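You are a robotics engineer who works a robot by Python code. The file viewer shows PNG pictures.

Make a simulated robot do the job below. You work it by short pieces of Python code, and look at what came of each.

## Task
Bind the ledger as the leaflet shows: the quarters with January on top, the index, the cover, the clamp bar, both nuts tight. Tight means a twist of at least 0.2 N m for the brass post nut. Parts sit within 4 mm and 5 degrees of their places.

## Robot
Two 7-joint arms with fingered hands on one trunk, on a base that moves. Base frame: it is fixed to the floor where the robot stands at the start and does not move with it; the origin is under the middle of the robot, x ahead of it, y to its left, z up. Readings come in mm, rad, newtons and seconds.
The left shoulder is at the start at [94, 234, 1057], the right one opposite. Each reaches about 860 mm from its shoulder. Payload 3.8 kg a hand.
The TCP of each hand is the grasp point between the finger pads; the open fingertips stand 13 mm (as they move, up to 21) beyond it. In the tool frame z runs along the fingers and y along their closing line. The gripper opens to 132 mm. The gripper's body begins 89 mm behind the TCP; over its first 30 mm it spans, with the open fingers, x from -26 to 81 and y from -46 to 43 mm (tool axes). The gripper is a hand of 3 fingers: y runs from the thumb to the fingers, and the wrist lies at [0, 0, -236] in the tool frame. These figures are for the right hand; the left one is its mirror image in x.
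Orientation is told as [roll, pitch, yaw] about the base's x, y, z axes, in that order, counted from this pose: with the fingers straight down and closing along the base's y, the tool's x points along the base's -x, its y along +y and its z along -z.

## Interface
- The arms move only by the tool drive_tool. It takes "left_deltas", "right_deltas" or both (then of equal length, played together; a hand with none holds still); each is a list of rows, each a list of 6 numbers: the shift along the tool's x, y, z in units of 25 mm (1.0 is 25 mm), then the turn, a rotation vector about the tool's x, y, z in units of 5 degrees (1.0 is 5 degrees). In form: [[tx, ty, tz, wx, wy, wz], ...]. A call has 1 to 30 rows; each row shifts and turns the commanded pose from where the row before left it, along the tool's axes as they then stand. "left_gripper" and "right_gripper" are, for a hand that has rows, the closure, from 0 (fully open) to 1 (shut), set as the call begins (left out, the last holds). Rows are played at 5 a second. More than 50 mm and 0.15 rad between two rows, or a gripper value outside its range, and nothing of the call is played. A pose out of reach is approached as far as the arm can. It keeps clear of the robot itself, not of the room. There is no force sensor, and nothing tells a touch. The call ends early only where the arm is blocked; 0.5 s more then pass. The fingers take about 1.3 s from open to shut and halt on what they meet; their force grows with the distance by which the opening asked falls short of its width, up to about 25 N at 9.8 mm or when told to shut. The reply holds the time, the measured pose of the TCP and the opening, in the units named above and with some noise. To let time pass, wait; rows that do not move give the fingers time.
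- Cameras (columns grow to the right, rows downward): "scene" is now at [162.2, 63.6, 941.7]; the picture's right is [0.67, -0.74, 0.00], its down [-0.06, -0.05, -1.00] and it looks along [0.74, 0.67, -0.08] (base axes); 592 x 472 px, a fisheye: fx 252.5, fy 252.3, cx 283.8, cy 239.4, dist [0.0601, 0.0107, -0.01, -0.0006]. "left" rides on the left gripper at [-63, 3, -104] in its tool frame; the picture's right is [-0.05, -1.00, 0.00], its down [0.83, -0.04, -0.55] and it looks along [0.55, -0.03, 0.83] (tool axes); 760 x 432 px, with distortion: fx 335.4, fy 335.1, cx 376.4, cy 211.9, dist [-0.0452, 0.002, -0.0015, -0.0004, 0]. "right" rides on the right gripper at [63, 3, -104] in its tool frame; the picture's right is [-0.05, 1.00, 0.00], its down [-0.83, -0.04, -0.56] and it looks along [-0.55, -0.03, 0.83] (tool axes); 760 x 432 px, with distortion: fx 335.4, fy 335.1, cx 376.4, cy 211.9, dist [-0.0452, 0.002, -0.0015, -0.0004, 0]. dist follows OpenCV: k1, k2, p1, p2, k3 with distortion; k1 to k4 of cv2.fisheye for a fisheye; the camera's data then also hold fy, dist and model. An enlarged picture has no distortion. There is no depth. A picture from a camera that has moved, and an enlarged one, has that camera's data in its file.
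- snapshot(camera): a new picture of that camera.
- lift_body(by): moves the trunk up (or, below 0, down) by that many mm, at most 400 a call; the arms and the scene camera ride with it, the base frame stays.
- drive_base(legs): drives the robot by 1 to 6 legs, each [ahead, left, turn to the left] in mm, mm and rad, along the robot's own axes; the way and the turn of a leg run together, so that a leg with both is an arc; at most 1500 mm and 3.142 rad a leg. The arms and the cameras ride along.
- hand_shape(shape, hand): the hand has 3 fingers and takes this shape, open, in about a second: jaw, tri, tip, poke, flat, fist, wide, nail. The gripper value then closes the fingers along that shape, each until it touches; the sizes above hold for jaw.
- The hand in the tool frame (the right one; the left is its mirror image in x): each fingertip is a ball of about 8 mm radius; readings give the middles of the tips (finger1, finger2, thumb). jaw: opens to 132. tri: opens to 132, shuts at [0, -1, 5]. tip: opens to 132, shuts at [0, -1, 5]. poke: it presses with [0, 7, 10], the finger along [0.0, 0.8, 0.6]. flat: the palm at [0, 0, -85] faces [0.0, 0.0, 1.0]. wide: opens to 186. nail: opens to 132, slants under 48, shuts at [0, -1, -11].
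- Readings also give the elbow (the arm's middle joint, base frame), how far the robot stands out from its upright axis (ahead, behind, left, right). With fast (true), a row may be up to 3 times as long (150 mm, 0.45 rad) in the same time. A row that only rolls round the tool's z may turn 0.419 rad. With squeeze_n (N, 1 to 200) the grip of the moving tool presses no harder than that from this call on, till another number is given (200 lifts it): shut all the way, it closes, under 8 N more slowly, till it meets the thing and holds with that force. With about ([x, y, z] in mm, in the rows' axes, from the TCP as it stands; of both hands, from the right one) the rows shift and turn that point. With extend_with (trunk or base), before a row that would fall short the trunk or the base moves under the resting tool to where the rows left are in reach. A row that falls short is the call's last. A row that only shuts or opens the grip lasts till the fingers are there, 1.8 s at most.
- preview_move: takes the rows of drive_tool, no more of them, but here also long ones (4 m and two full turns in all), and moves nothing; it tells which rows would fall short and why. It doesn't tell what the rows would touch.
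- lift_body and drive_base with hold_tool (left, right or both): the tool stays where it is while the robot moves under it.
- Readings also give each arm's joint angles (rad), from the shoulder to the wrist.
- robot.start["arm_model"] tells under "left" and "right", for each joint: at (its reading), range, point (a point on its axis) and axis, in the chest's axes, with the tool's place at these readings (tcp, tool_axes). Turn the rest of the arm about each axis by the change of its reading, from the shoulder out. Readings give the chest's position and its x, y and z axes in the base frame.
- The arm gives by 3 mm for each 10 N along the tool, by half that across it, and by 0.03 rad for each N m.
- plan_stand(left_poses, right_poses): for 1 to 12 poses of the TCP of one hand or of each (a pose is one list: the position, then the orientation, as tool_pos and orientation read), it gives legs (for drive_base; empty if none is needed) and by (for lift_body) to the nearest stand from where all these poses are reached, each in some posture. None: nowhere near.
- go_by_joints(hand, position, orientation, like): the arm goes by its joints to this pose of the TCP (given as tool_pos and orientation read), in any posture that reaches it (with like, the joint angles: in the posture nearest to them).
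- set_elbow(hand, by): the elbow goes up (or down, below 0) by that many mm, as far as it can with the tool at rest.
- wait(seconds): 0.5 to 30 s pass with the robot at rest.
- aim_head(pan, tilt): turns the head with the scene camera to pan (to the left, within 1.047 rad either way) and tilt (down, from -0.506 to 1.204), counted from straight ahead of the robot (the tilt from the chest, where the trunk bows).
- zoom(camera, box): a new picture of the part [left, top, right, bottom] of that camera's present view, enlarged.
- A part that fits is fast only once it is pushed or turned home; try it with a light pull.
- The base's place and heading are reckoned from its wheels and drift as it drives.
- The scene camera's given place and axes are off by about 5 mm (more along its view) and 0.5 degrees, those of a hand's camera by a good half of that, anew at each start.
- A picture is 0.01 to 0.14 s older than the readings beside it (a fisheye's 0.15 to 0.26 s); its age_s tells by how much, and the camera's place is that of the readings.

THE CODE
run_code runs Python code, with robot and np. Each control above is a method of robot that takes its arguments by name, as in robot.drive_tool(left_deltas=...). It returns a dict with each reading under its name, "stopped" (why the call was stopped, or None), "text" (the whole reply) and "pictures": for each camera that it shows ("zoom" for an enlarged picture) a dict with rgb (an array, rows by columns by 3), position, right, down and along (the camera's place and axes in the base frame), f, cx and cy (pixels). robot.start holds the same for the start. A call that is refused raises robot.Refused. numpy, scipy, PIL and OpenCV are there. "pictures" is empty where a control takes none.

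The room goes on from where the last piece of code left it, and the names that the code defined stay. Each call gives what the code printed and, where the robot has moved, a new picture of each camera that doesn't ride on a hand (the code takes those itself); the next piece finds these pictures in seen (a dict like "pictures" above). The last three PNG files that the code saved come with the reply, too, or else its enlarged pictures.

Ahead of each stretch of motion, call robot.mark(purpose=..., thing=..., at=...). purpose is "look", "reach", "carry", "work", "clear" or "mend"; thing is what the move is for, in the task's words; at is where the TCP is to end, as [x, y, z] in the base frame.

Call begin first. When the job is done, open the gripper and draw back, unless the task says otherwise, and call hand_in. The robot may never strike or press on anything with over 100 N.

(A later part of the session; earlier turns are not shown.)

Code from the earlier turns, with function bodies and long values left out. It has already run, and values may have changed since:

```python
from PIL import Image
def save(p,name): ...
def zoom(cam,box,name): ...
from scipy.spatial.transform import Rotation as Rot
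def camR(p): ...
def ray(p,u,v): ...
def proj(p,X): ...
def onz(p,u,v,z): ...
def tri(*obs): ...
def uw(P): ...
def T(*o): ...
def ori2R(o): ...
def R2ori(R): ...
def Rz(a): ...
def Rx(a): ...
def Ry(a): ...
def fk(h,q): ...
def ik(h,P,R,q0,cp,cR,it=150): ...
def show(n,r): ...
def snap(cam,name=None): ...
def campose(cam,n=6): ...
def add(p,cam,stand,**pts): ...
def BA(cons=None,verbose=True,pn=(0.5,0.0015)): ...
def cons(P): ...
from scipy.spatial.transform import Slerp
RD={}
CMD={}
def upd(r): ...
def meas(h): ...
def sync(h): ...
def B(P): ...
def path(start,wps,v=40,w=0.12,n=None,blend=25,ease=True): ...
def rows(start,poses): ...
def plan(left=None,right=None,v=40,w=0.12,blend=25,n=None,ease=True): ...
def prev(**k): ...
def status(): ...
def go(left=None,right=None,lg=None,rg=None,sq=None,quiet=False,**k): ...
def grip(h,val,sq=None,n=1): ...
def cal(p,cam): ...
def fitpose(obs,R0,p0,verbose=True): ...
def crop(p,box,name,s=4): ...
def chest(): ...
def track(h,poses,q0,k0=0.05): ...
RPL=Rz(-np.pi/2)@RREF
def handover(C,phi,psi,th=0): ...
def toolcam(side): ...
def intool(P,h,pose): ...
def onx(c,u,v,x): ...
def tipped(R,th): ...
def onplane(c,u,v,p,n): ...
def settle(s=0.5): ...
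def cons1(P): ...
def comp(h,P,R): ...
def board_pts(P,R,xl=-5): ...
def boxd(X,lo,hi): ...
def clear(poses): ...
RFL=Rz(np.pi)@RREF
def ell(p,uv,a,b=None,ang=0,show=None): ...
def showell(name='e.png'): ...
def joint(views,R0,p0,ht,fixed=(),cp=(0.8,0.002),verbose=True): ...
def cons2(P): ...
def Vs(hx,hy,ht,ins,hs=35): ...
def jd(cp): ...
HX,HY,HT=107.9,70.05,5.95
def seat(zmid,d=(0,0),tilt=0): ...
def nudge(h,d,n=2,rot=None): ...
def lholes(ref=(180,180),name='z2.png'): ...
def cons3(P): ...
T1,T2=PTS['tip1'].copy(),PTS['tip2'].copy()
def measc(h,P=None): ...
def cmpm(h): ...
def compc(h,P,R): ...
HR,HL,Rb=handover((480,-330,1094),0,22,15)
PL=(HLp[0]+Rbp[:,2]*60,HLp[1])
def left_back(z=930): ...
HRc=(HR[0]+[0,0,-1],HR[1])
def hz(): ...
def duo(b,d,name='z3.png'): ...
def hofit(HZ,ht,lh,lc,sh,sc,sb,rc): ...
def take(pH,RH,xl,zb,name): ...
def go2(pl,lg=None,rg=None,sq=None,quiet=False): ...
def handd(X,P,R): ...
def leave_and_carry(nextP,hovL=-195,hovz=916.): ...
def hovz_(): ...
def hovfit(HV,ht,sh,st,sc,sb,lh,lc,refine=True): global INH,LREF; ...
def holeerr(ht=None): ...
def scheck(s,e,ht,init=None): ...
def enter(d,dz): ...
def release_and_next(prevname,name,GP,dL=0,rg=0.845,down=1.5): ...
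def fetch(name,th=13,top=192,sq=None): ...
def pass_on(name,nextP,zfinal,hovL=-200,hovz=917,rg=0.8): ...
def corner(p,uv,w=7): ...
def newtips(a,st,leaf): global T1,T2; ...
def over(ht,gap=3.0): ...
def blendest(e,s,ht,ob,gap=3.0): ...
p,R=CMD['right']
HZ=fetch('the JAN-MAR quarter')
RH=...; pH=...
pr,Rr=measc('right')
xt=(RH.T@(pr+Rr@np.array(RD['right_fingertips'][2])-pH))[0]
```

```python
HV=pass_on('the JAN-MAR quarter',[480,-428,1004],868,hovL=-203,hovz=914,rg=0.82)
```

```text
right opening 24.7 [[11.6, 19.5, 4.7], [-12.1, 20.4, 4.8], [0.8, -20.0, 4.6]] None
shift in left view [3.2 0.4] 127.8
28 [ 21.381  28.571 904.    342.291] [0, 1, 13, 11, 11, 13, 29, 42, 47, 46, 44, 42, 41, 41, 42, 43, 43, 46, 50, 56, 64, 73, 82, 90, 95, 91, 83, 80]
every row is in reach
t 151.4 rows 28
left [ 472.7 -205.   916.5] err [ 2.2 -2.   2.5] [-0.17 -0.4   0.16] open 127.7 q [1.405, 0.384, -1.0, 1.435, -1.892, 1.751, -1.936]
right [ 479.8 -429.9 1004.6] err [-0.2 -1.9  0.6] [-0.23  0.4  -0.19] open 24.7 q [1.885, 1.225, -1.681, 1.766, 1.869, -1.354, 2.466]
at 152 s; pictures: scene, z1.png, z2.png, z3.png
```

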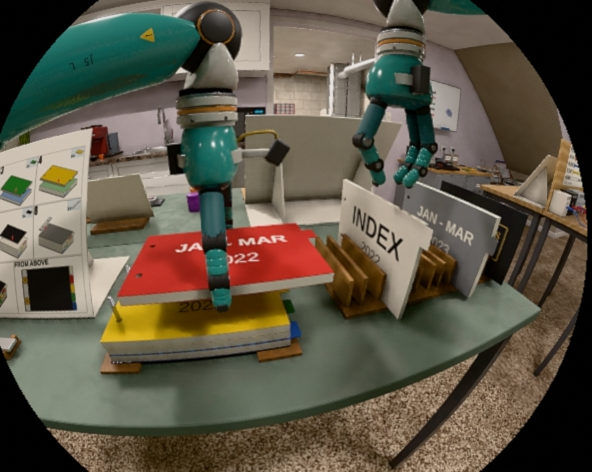

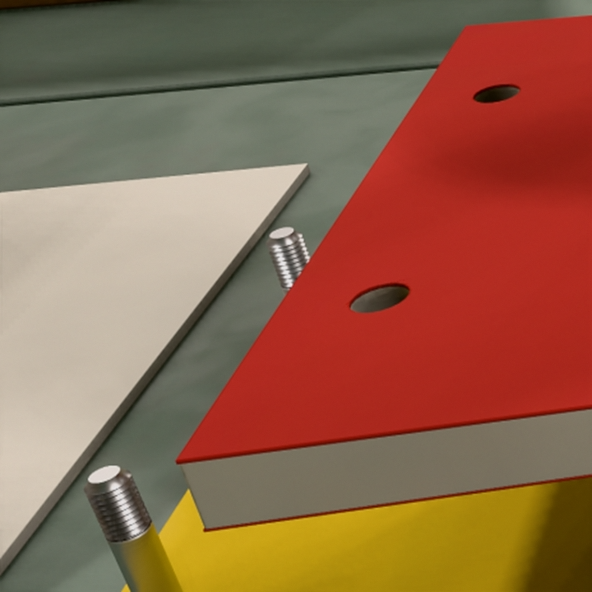

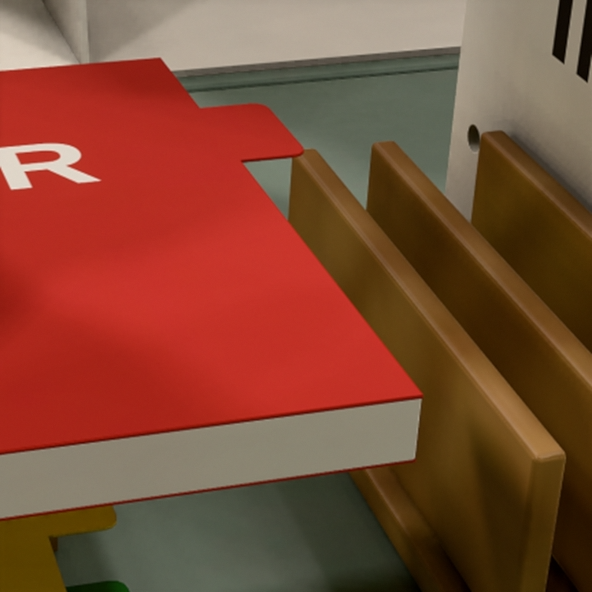

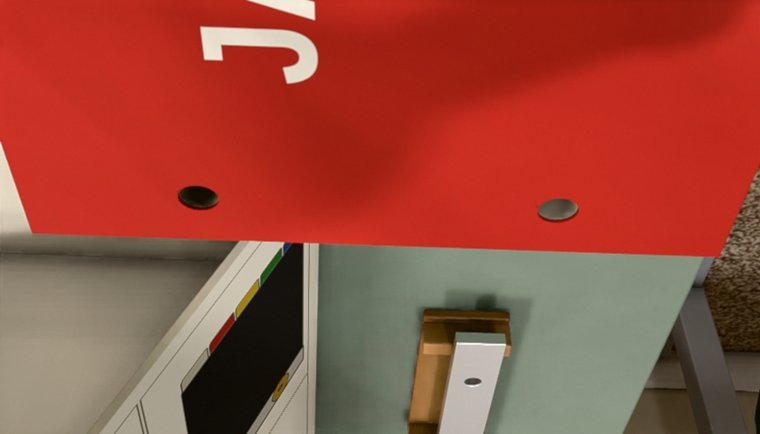

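```python
newtips(HV[0],[(104,474),(282,233)],(307,164))
hovfit(HV,HT,[(497,93),(380,298)],[(104,474),(282,233)],[(465,27),(176,461),(205,531)],[(161,58),(415,461)],[(198,197),(558,209)],[(33,233),(718,257)])
e,s=over(HT)
```

```text
leaf resid [ 0.2 -0. ]
tips [435.25 -70.96 898.32] [505.34 -71.03 898.32] moved [-0.04 -0.03  0.  ]
res [-0.2  0.2  0.1 -0.  -0.2  0.4  0.4 -0.4  0.7 -0.8  0.2  0.  -0.3  0.2 -0.9 -0.4 -0.   0.2  0.3 -0.7 -0.4  1.  -0.9  0.2  1.2 -1.3]
cam corr [-0.  -0.1 -0.8 -0.3 -0.2 -0.3 -0.2 -2.1  0.3 -0.2  0.4 -0.1] sd [0.41 0.25 0.35 0.2  0.15 0.16]
[ 471.951 -209.134  917.072] [0.479 0.521 1.019]
in hand [-7.053 -0.81  -1.413] [ 0.914  0.497 -0.879]
holes-tips [ -0.057 -44.762  13.913] [ -0.071 -43.452  13.281]
hole-post [-1.27 -0.69  3.23] [-1.26 -0.71  3.23] tilt [ 0.35  0.   -0.07]
leaf pred [[459.4  56.5]] pred holes [[290.2, 228.7], [426.1, 61.0]]
at 154 s; pictures: scene, e.png, z1.png
```

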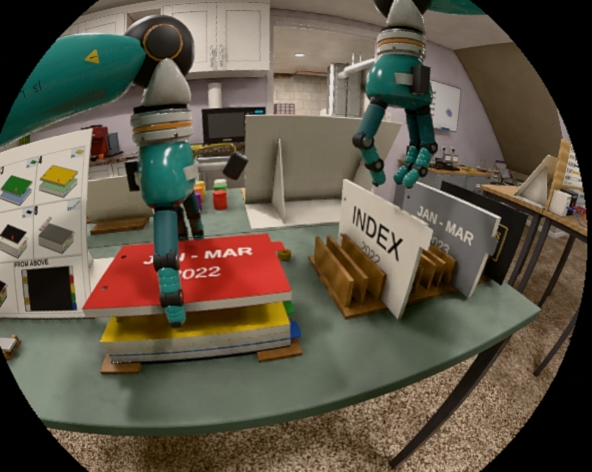

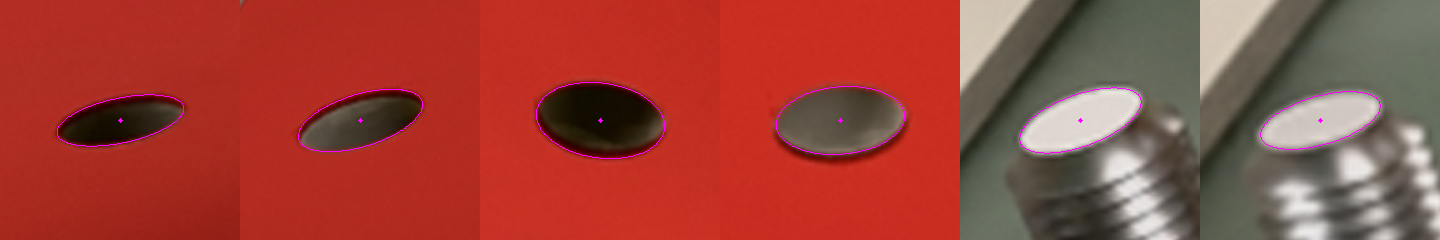

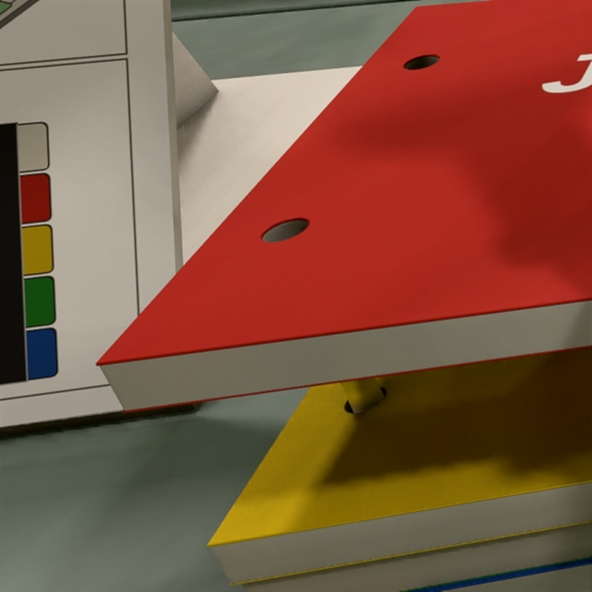

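```python
est=blendest(e,s,HT,[(285.5,229.5),(421.5,62)])
if np.hypot(*est[:2])<2.5: e,l,s=enter(-est[:2]+[0.1,0.4],-est[2]-6.5)
```

```text
prior [-0.7  -0.39  3.13] onto rays [[-0.5, 0.76, 0.0], [-0.47, 0.88, -0.05]] estimate [-1.11  0.31  3.11]
hole-post [ 0.51 -1.66 -7.15] [ 0.52 -1.59 -7.09] tilt [ 0.37 -0.06  0.01]
free holes were at [[197.8, 197.6], [557.5, 208.8]]
at 156 s; pictures: scene, e.png, z2.png, z1.png
```

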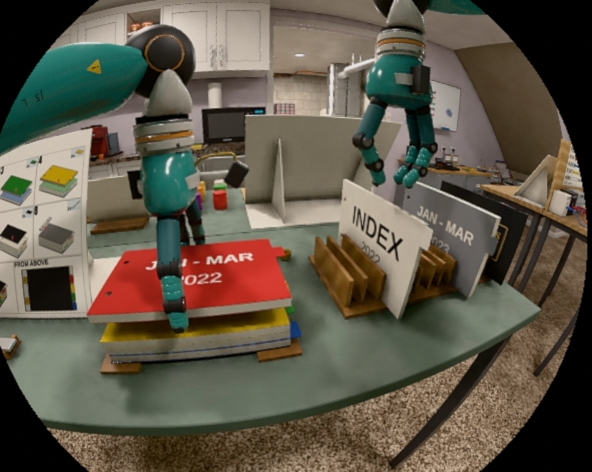

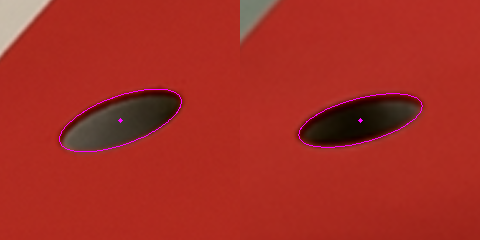

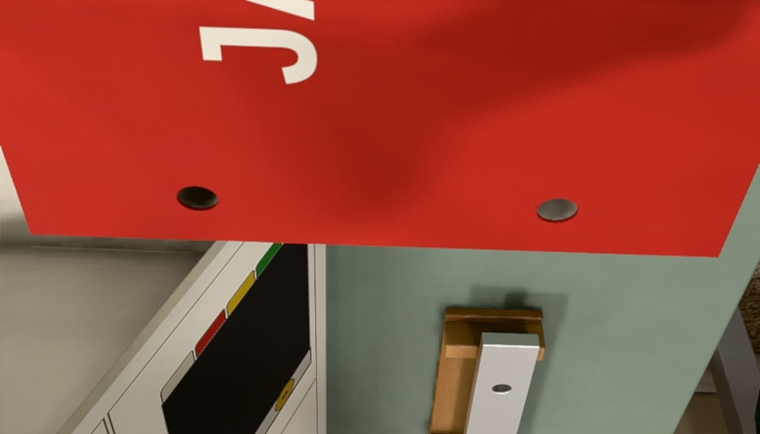

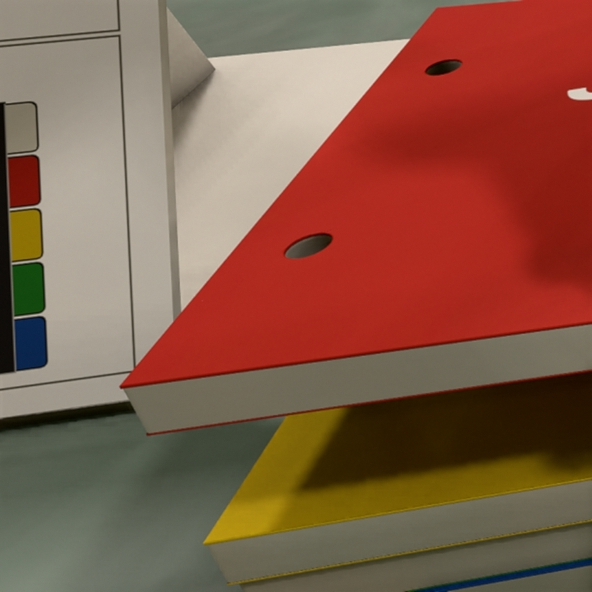

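```python
p,R=CMD['left']; go(left=[(p+[0.2,0.2,-28.3],R)],v=7,quiet=True); holeerr(); l=lholes()
s=zoom('scene',[90,235,310,385],'z1.png')
rz=zoom('right',[240,0,540,300],'z3.png'); cmpm('right')
```

```text
hole-post [  1.77  -0.38 -33.84] [  1.78  -0.35 -33.82] tilt [ 0.41 -0.03 -0.02]
z1.png 2.04 times; it has an f, cx and cy of its own (592, 592, 3) 515.0 532.9 100.8
z3.png 1.41 times; it has an f, cx and cy of its own (434, 760, 3) 473.6 359.6 307.5
right cam [ 479.4 -428.5 1004.9] read-cam [ 0.5 -1.4 -0.3] [-0.07  0.15 -0.07] cam-cmd [-0.6 -0.5  0.9] [-0.15  0.25 -0.12]
at 158 s; pictures: scene, z2.png, z1.png, z3.png
```

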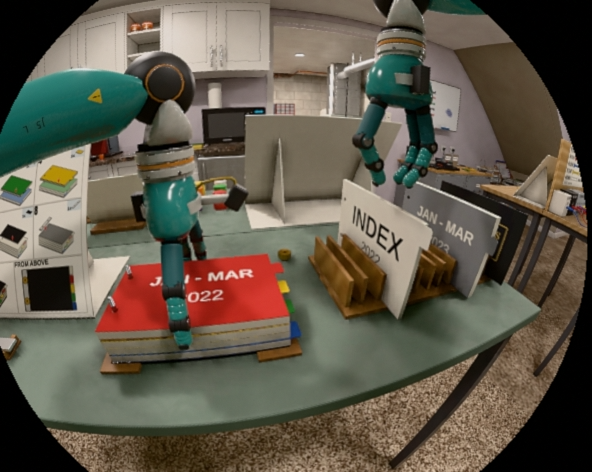

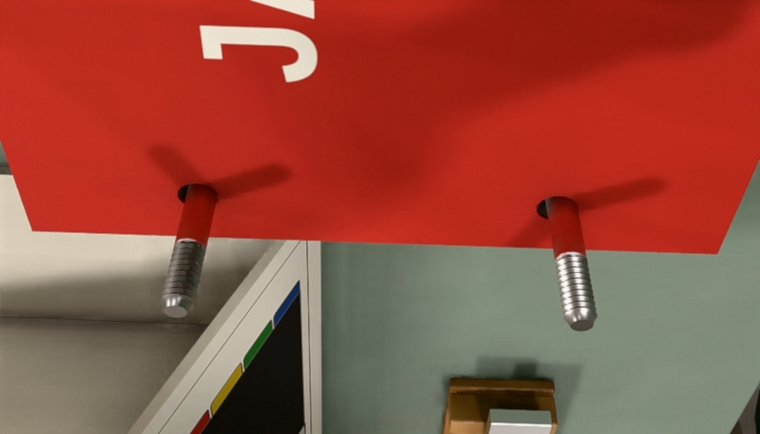

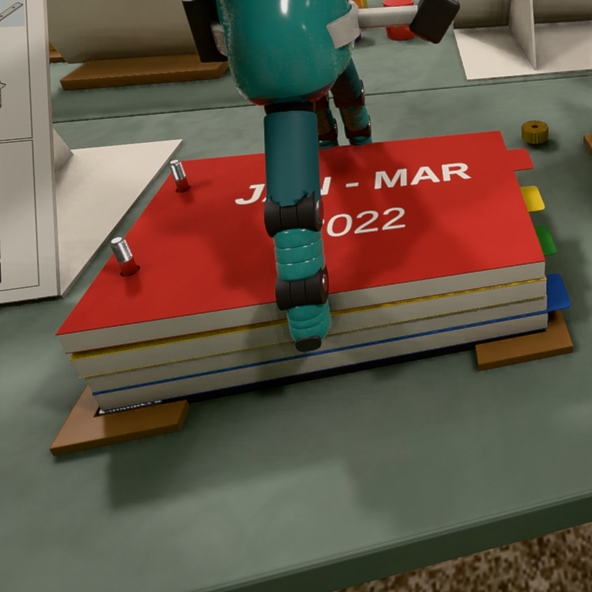

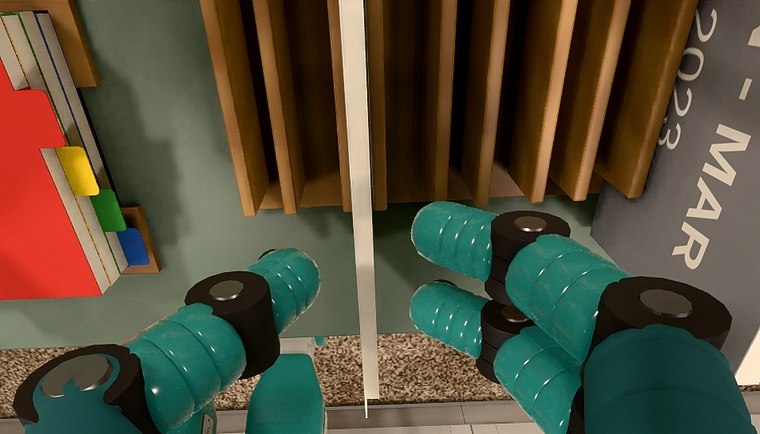

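```python
CMDp,CMDR=CMD['left']
def release_and_next(prevname,name,GP,dL=0,rg=0.845,down=1.5,dxy=(0,0)):
    p,R=CMD['left']
    if down: go(left=[(p+[dxy[0],dxy[1],-down],R)],n=1,ease=False,quiet=True)
    robot.mark(purpose='clear',thing=prevname,at=B(PL[0]))
    grip('left',0.12)
    pm,Rm=measc('right'); pc,Rc=CMD['right']
    t=np.array([GP[0]-0.5*(pm[0]-pc[0])+1,pc[1]+dL,GP[2]-0.5*(pm[2]-pc[2])-1]); Rt=Rc
    robot.mark(purpose='reach',thing=name,at=B(GP))
    go(left=left_back(CMD['left'][0][2]+50),right=[(t+[0,0,35],Rt),(t,Rt)],rg=rg,w=0.12,v=35)
    cmpm('right'); snap('right','r.png'); zoom('scene',[90,235,310,385],'z1.png')
release_and_next('the JAN-MAR quarter','the index',np.array([480,-428,950.]),dL=0.5,down=2.0,dxy=(-0.7,0),rg=None)
```

```text
left opening 163.7 [[-11.6, 89.6, -4.6], [11.6, 90.3, -5.0], [0.4, -90.7, -6.3]] None
t 164.1
left [ 463.8 -273.7 1092.2] err [ 2.9 -1.1  0.7] [-0.02  0.01  0.44] open 163.5 q [0.949, 0.752, -0.836, 2.047, -2.217, 0.264, -2.642]
right [ 481.2 -428.9  950.4] err [-0.2 -1.4  1.9] [-0.23  0.29 -0.19] open 24.7 q [1.792, 1.194, -1.703, 1.777, 1.791, -1.26, 2.492]
right cam [ 479.6 -428.9  951. ] read-cam [ 1.6  0.  -0.6] [-0.08  0.12 -0.06] cam-cmd [-1.8 -1.4  2.5] [-0.15  0.17 -0.13]
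z1.png 2.04 times; it has an f, cx and cy of its own (592, 592, 3) 515.0 532.9 100.8
at 164 s; pictures: scene, r.png, z1.png
```

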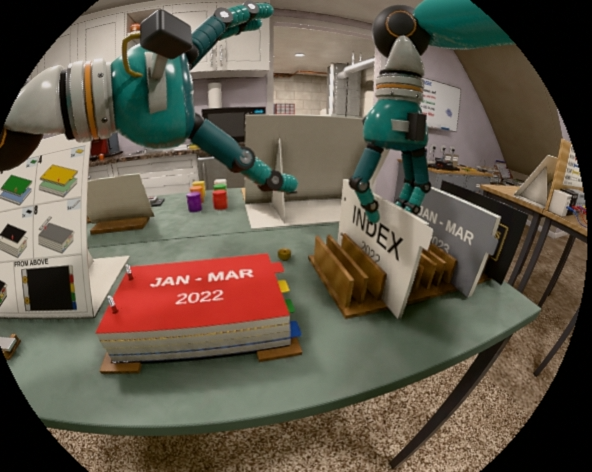

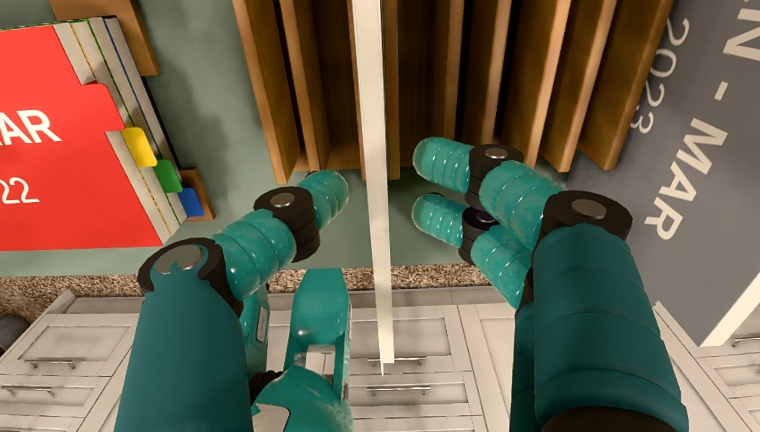

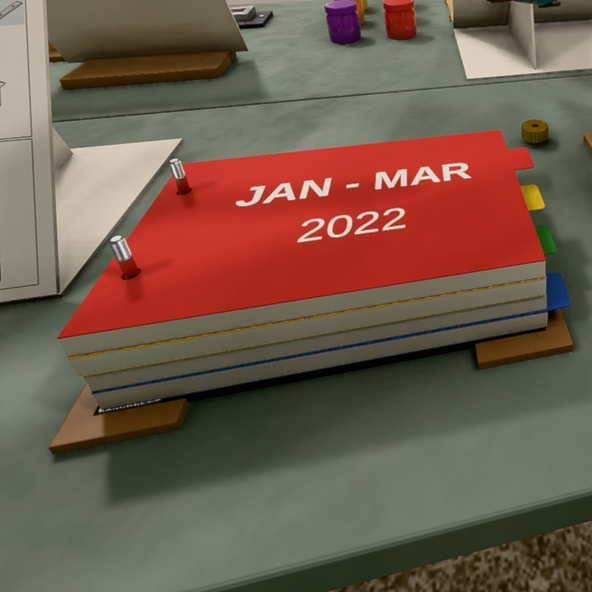

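```python
p0,R0_=CMD['right']; GT=tipped(R0_,-13)
grip('right',1.0); R24=snap('right')
robot.mark(purpose='carry',thing='the index',at=B(HR[0]))
go(right=[(p0+[0,0,48],GT)],v=12,w=0.06)
R25=snap('right','r.png'); print(RD['right_fingertips'])
ims=[crop(P,(350,330,420,390),'t.png',6) for P in (R24,R25)]
W_=Image.new('RGB',(420*2,360)); [W_.paste(im,(420*i,0)) for i,im in enumerate(ims)]; W_.save('t.png')
```

```text
right opening 2.3 [[12.3, 9.0, 5.0], [-12.1, 10.9, 4.8], [0.2, -7.9, 4.4]] None
t 167.3
left [ 463.9 -273.8 1092.2] err [ 2.9 -1.2  0.7] [-0.02  0.01  0.44] open 163.5 q [0.951, 0.752, -0.833, 2.049, -2.217, 0.269, -2.641]
right [ 479.3 -427.7  998.4] err [-2.1 -0.2  1.9] [-0.22  0.29 -0.26] open 2.8 q [1.852, 1.103, -1.686, 1.518, 2.042, -1.527, 2.316]
[[12.3, 9.0, 5.0], [-12.3, 8.5, 3.8], [0.3, -8.5, 3.8]]
at 167 s; pictures: scene, r.png, t.png
```

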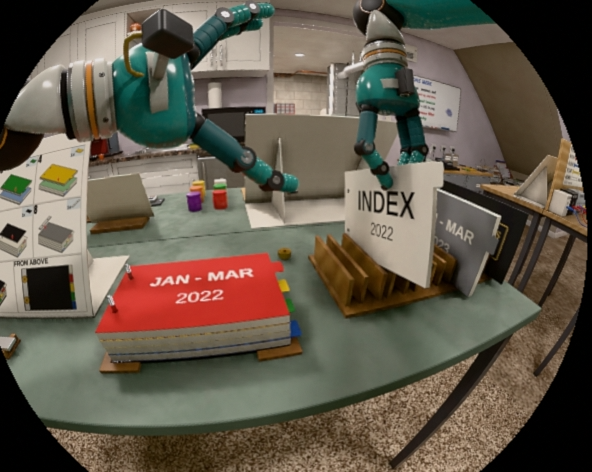

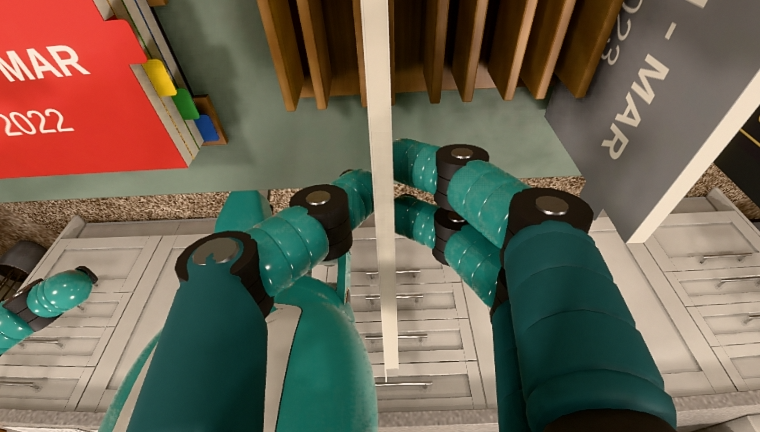

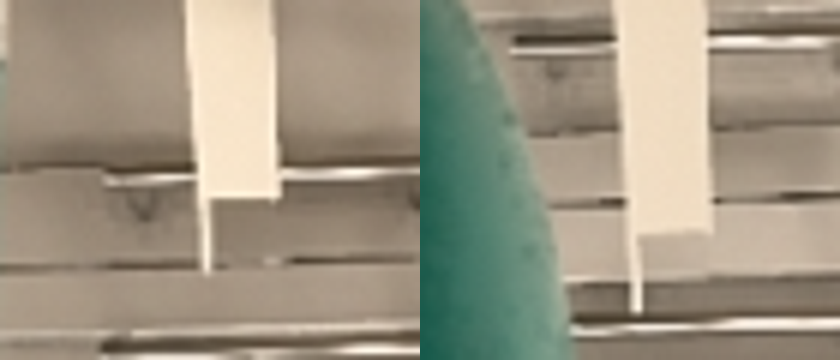

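```python
go(right=[(p0+[-10,0,185],GT),(HRc[0]-[0,0,2],HRc[1])],v=21,w=0.05,blend=30); settle()
HZ=hz(); save(HZ[0],'z1.png'); save(HZ[1],'z2.png'); duo(HZ[2],HZ[3])
```

```text
t 171.0
left [ 463.8 -273.6 1092. ] err [ 2.9 -1.   0.5] [-0.02  0.01  0.44] open 163.5 q [0.949, 0.752, -0.836, 2.047, -2.215, 0.264, -2.642]
right [ 466.8 -336.4 1153.5] err [ 0.7 -0.8  2.6] [-0.18  0.31 -0.18] open 2.5 q [2.098, 0.883, -1.552, 1.316, 2.168, -1.878, 2.108]
at 172 s; pictures: scene, z1.png, z2.png, z3.png
```

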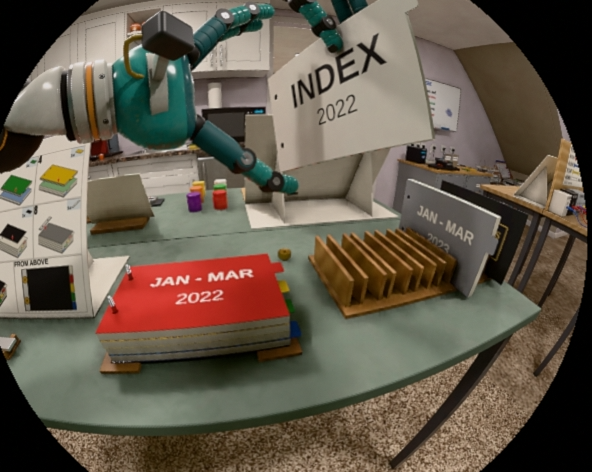

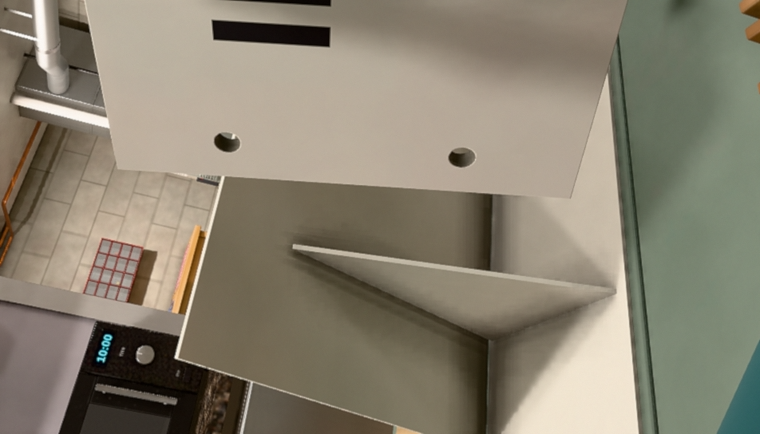

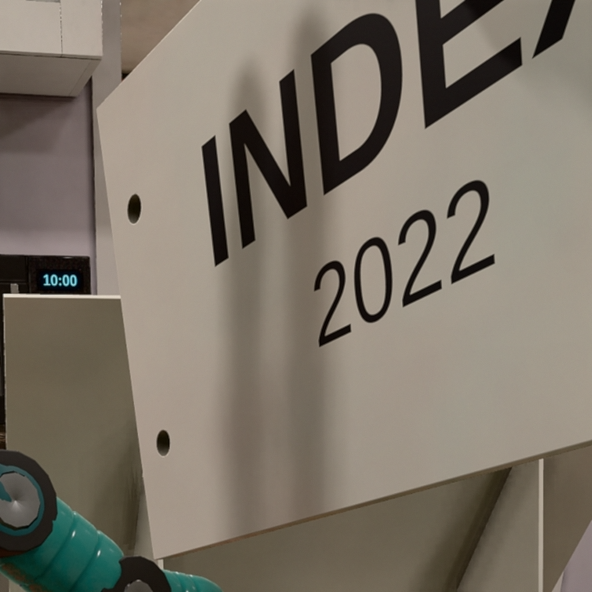

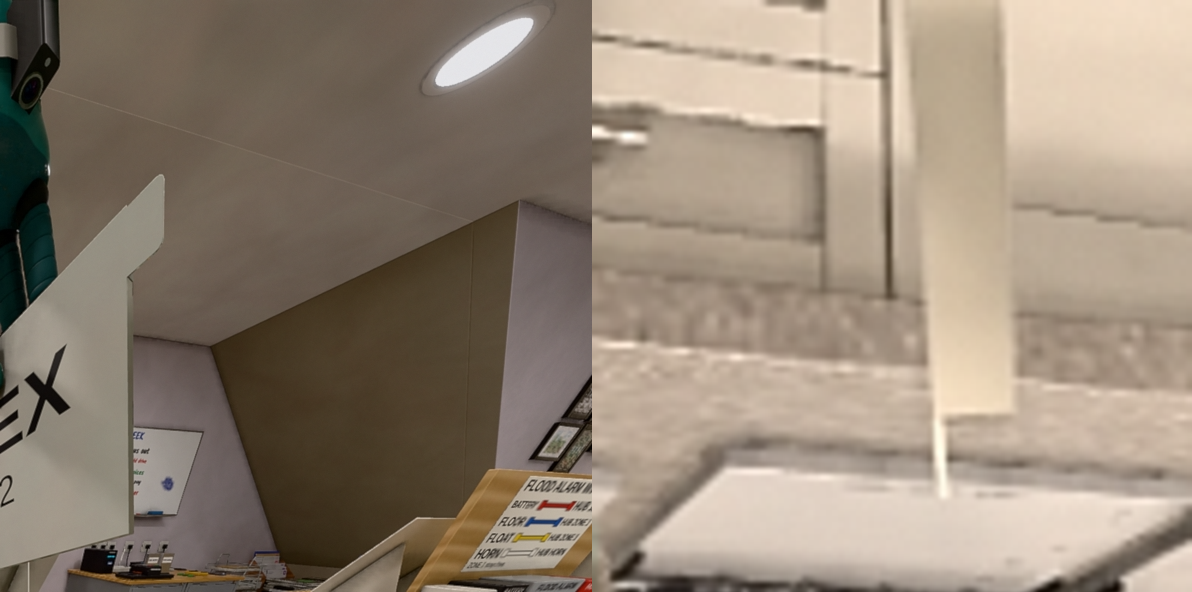

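```python
pH,RH=hofit(HZ,3.0,[(227.5,142),(462,157.5)],[(117,168),(571,198)],[(134,208),(163.5,442.5)],[(97,110),(157,559)],[(127,205),None,(129,534)],[(932,416),(1016,414)])
pr,Rr=measc('right'); xt=(RH.T@(pr+Rr@np.array(RD['right_fingertips'][2])-pH))[0]
GL=take(pH,RH,xt-38,-4.5,'the index')
grip('left',1.0); settle(); print(RD['left_opening'],RD['left_fingertips'])
snap('left','l.png'); snap('right','r.png'); _=zoom('scene',[250,90,390,220],'z1.png')
```

```text
res [-0.1 -0.1  0.2 -0.4  0.3  0.5 -0.3  0.2  0.6  0.4  0.4  0.3 -0.3 -1.7 -1.4  0.5 -0.3  0.1  0.1 -0.2  0.3  0.5 -0.4 -0.4]
cam corr [ 0.2 -0.2 -0.1 -0.2  0.1  0.  -0.1  0.1 -0.2  0.3  0.   0.1 -0.2  0.1  0.3 -0.   0.1 -0.1] sd [0.66 0.57 0.55 0.31 0.31 0.33]
[ 477.957 -331.433 1095.046] [-2.563  0.564  2.137]
right tips in board [array([17.7, 47.7, -8.7]), array([42.3, 48.1, -7.9]), array([29.6, 47.7,  8.9])]
left in board [-7.7  0.3 -5.5] [ 0.  -0.3 -0.1]
left opening 138.5 [[-12.5, 76.0, 3.7], [11.8, 76.8, 3.5], [-0.1, -76.3, 2.2]] None
135.4 [[-11.5, 76.7, 2.7], [11.8, 76.8, 3.5], [-0.6, -77.5, 1.7]]
z1.png 3.66 times; it has an f, cx and cy of its own (592, 592, 3) 923.7 137.2 651.4
at 175 s; pictures: scene, l.png, r.png, z1.png
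```

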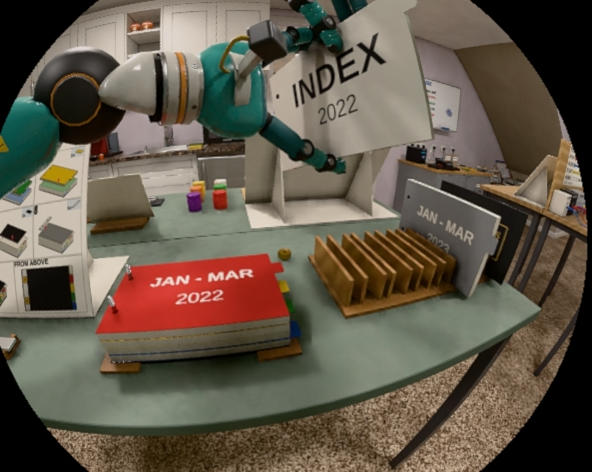

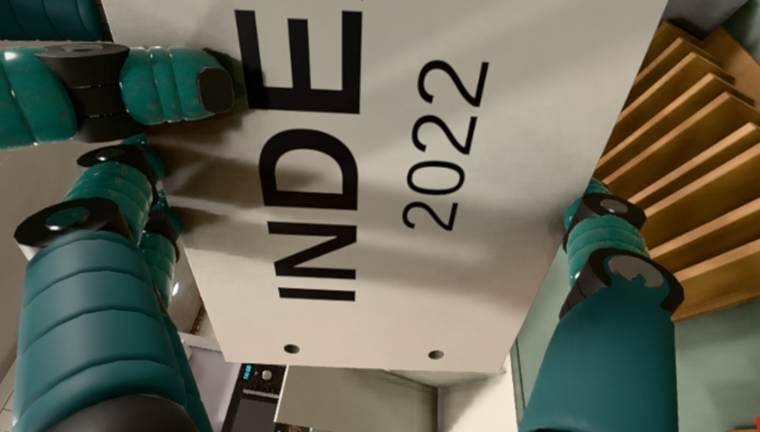

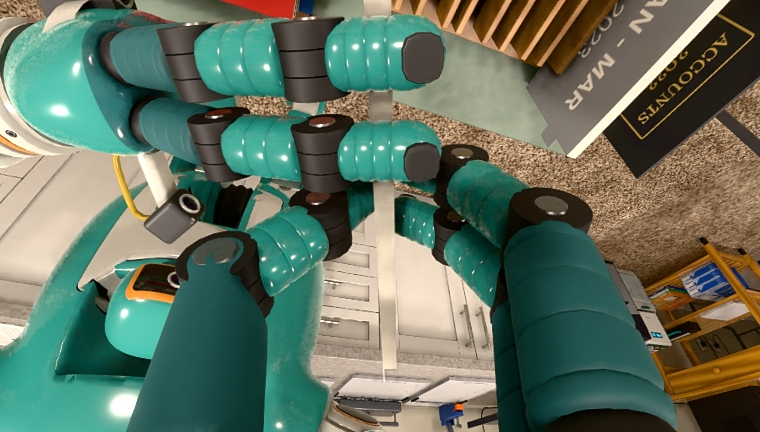

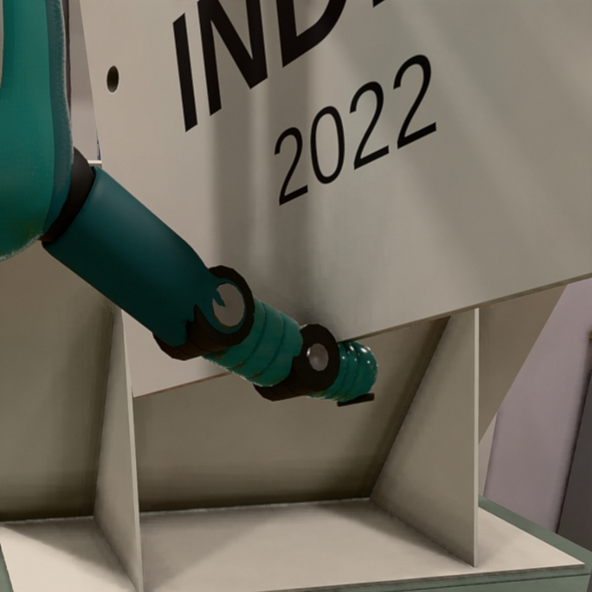

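```python
def leave_and_carry(nextP,hovL=-195,hovz=916.):
    pR,RR_=CMD['right']; up=(pR-RR_[:,2]*49,RR_@Ry(np.radians(5))); nextP=np.array(nextP,float)
    sl=Slerp([0,1],Rot.from_matrix([CMD['left'][1],RPL]))
    l=[CMD['left']]*3+path(CMD['left'],[(np.array([474,-233,1003.]),sl(0.55).as_matrix()),(np.array([470.5,hovL,hovz]),RPL)],v=25,w=0.085,blend=30)
    r=path(CMD['right'],[up,(np.array([476,-450,1190.]),Rz(0.2)@RFL),(nextP+[0,0,50],RFL),(nextP,RFL)],v=25,blend=16)
    n=max(len(l),len(r)); l+= [l[-1]]*(n-len(l)); r+=[r[-1]]*(n-len(r))
    print(n,clear(l),[round(handd(board_pts(*x),*y)) for x,y in zip(l,r)])
    print(robot.preview_move(left_deltas=rows(CMD['left'],l[:30]),right_deltas=rows(CMD['right'],r[:30]))['text'].split('\n')[0])
    return {'left':l,'right':r}
pl=leave_and_carry([480,-676,1004],-203,911)
```

```text
26 [ 21.375  27.767 901.    345.451] [0, 0, 13, 11, 12, 12, 17, 31, 46, 65, 85, 107, 129, 151, 175, 197, 218, 239, 259, 264, 267, 271, 278, 285, 291, 294]
every row is in reach
at 175 s; pictures: scene
```

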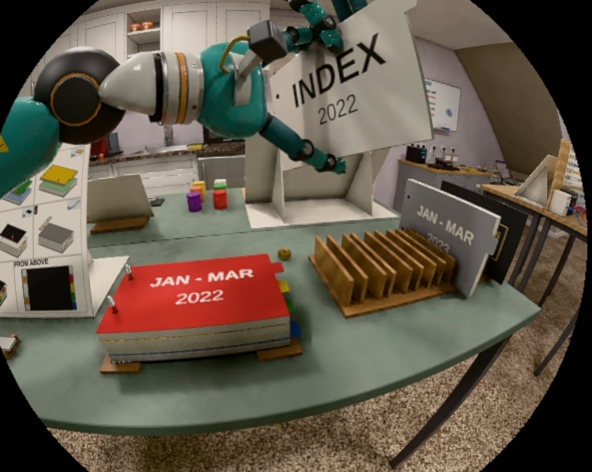

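```python
HV=pass_on('the index',[480,-676,1004],875,hovL=-205,hovz=911,rg=0.75)
```

```text
right opening 33.2 [[12.2, 23.7, 5.1], [-12.2, 24.0, 5.2], [-0.8, -26.0, 4.3]] None
shift in left view [ 0.3 -0.1] 135.3
26 [ 20.033  29.722 901.    345.451] [0, 0, 13, 11, 12, 12, 17, 31, 46, 65, 85, 107, 129, 151, 175, 197, 218, 239, 258, 263, 266, 270, 276, 283, 289, 292]
every row is in reach
t 182.2 rows 26
left [ 472.3 -206.3  911.7] err [ 1.8 -1.3  0.7] [ 0.   -0.06  0.22] open 134.5 q [1.4, 0.372, -0.991, 1.424, -1.904, 1.758, -1.939]
right [ 479.9 -675.9 1007.1] err [-0.1  0.1  3.1] [0.11 0.4  0.32] open 33.3 q [1.77, 1.581, -1.728, 1.463, 1.894, -1.412, 1.782]
at 183 s; pictures: scene, z1.png, z2.png, z3.png
```

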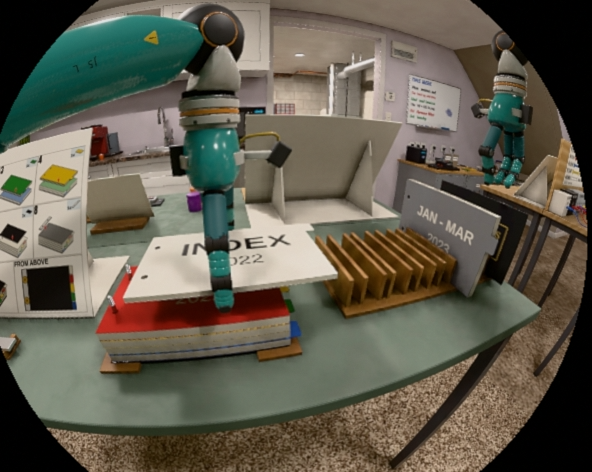

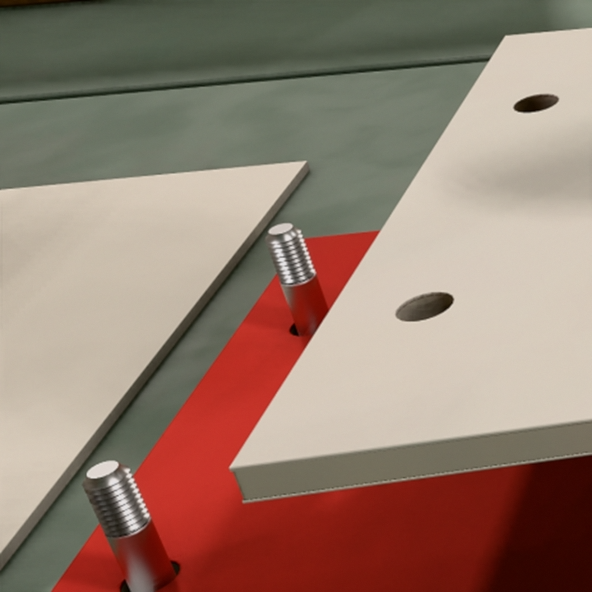

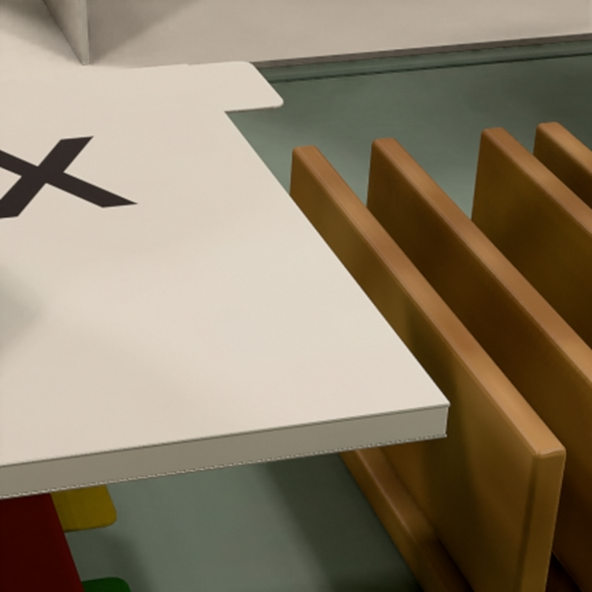

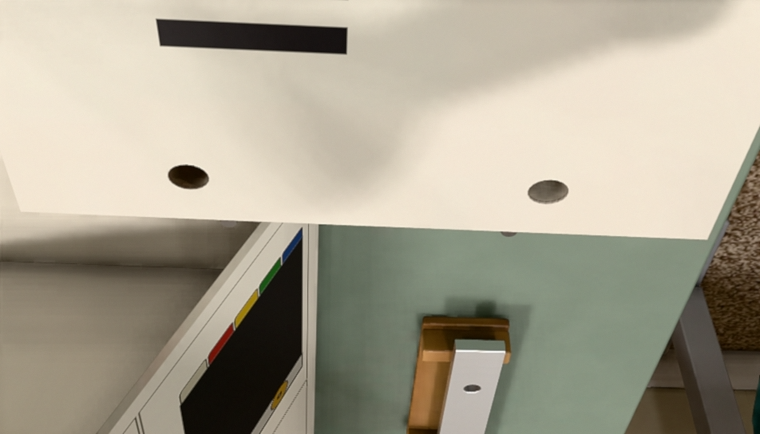

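```python
HT=3.0
newtips(HV[0],[(103,469),(281,229)],(306,161))
hovfit(HV,HT,[(536,103),(425,306)],[(103,469),(281,229)],[(506,36),(229,468),(243,502)],[(188,64),(446,438)],[(188,177),(548,191)],[(20,211),(707,239)])
print('tips in left view',proj(cal(HV[2],'left'),[T1,T2]))
e,s=over(HT)
```

```text
leaf resid [-0.1 -0.3]
tips [435.28 -71.06 898.32] [505.43 -71.06 898.32] moved [ 0.06 -0.06  0.  ]
res [ 0.3  0.1 -0.5 -0.3  0.2  0.1 -0.2 -0.1  0.2 -0.2  0.1  0.   0.1  0.7 -0.2  0.1  0.2 -0.  -0.3 -0.1 -0.2 -0.1  0.4  0.4  0.7  0.1]
cam corr [-0.3 -0.4 -0.3 -0.3  0.1 -0.2  1.  -0.9 -0.1 -0.1 -0.2  0.1] sd [0.41 0.25 0.35 0.2  0.15 0.16]
[ 472.389 -214.675  916.521] [-0.101  0.585  0.196]
in hand [-9.355  0.805 -3.124] [ 0.763 -0.109 -0.018]
holes-tips [  1.685 -49.738  15.395] [  1.681 -49.503  14.68 ]
tips in left view [[507.822 229.727]
 [226.221 220.687]]
hole-post [ 1.33 -0.57  2.73] [ 1.34 -0.33  2.87] tilt [ 0.36 -0.12  0.2 ]
leaf pred [[458.8  54.6]] pred holes [[305.2, 241.2], [435.7, 73.7]]
at 185 s; pictures: scene, e.png, z1.png
```

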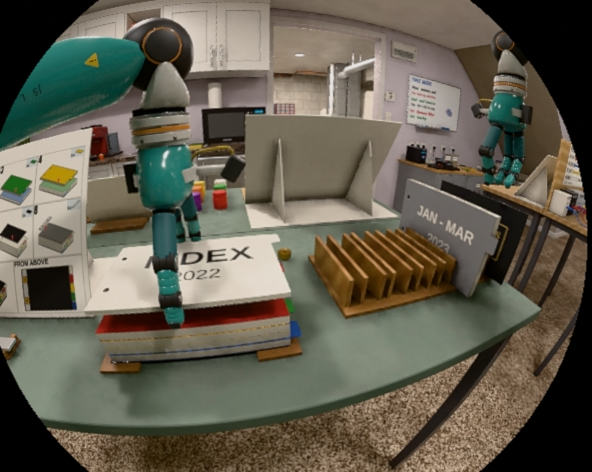

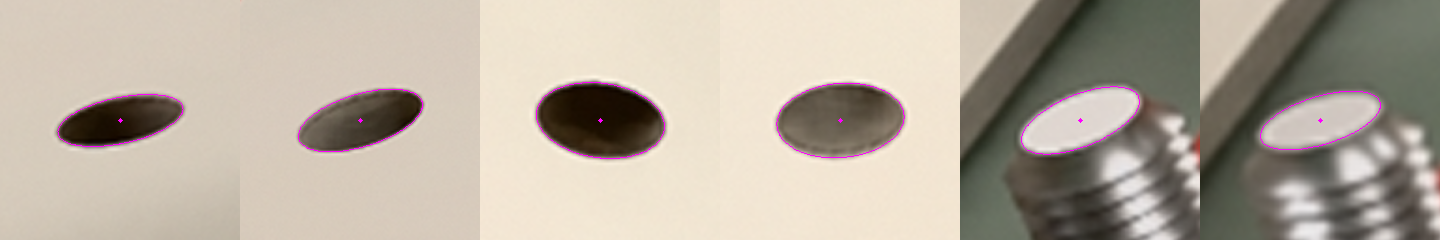

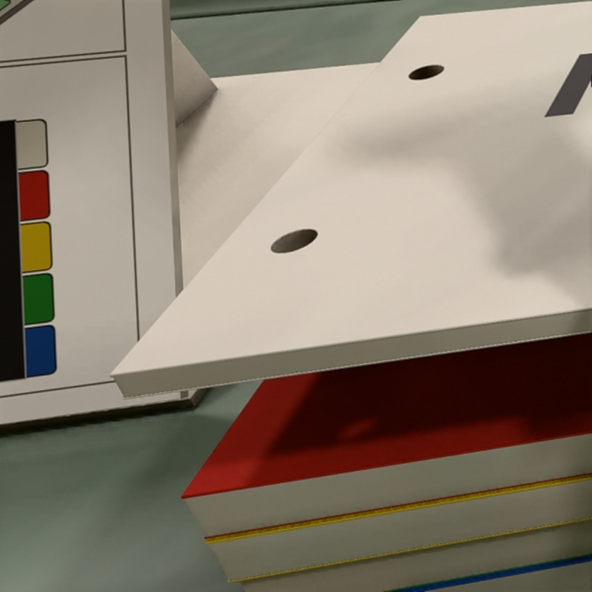

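```python
est=blendest(e,s,HT,[(294.5,240.5),(426.5,72)])
if np.hypot(*est[:2])<2.5: e,l,s=enter(-est[:2]+[0.0,0.4],-est[2]-6.5)
```

```text
prior [ 0.73 -0.25  2.89] onto rays [[-0.19, 1.26, 0.94], [-0.2, 1.53, 1.09]] estimate [0.57 0.94 3.76]
hole-post [ 1.11 -0.74 -7.67] [ 1.12 -0.52 -7.46] tilt [ 0.29 -0.18  0.19]
free holes were at [[187.8, 176.6], [547.6, 191.3]]
at 187 s; pictures: scene, e.png, z2.png, z1.png
```

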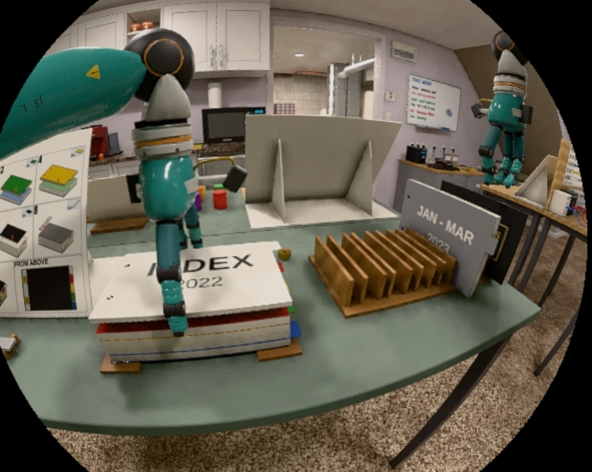

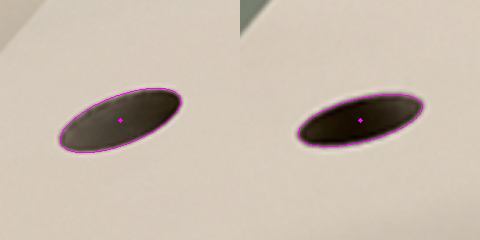

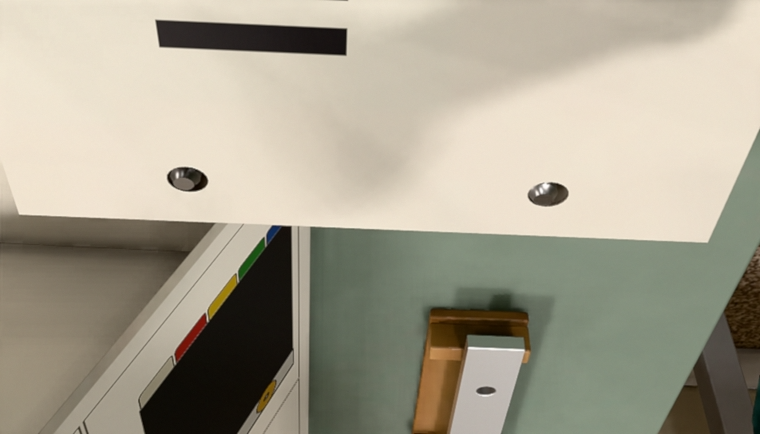

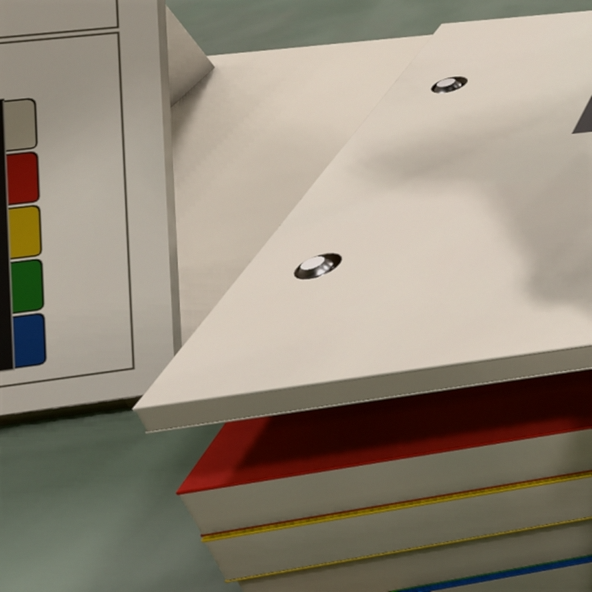

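```python
p,R=CMD['left']; go(left=[(p+[-0.2,0.4,-17],R)],v=7,quiet=True); holeerr(); l=lholes()
s=zoom('scene',[85,225,310,385],'z1.png')
rz=zoom('right',[240,0,540,300],'z3.png'); cmpm('right')
```

```text
hole-post [ -0.34   0.2  -23.53] [ -0.33   0.5  -23.23] tilt [ 0.24 -0.25  0.24]
z1.png 1.97 times; it has an f, cx and cy of its own (592, 592, 3) 497.9 534.8 117.0
z3.png 1.41 times; it has an f, cx and cy of its own (434, 760, 3) 473.6 359.6 307.5
right cam [ 479.  -677.9 1006.1] read-cam [1.1 2.  1. ] [ 0.11 -0.02  0.02] cam-cmd [-1.  -1.9  2.1] [0.01 0.42 0.3 ]
at 188 s; pictures: scene, z2.png, z1.png, z3.png
```

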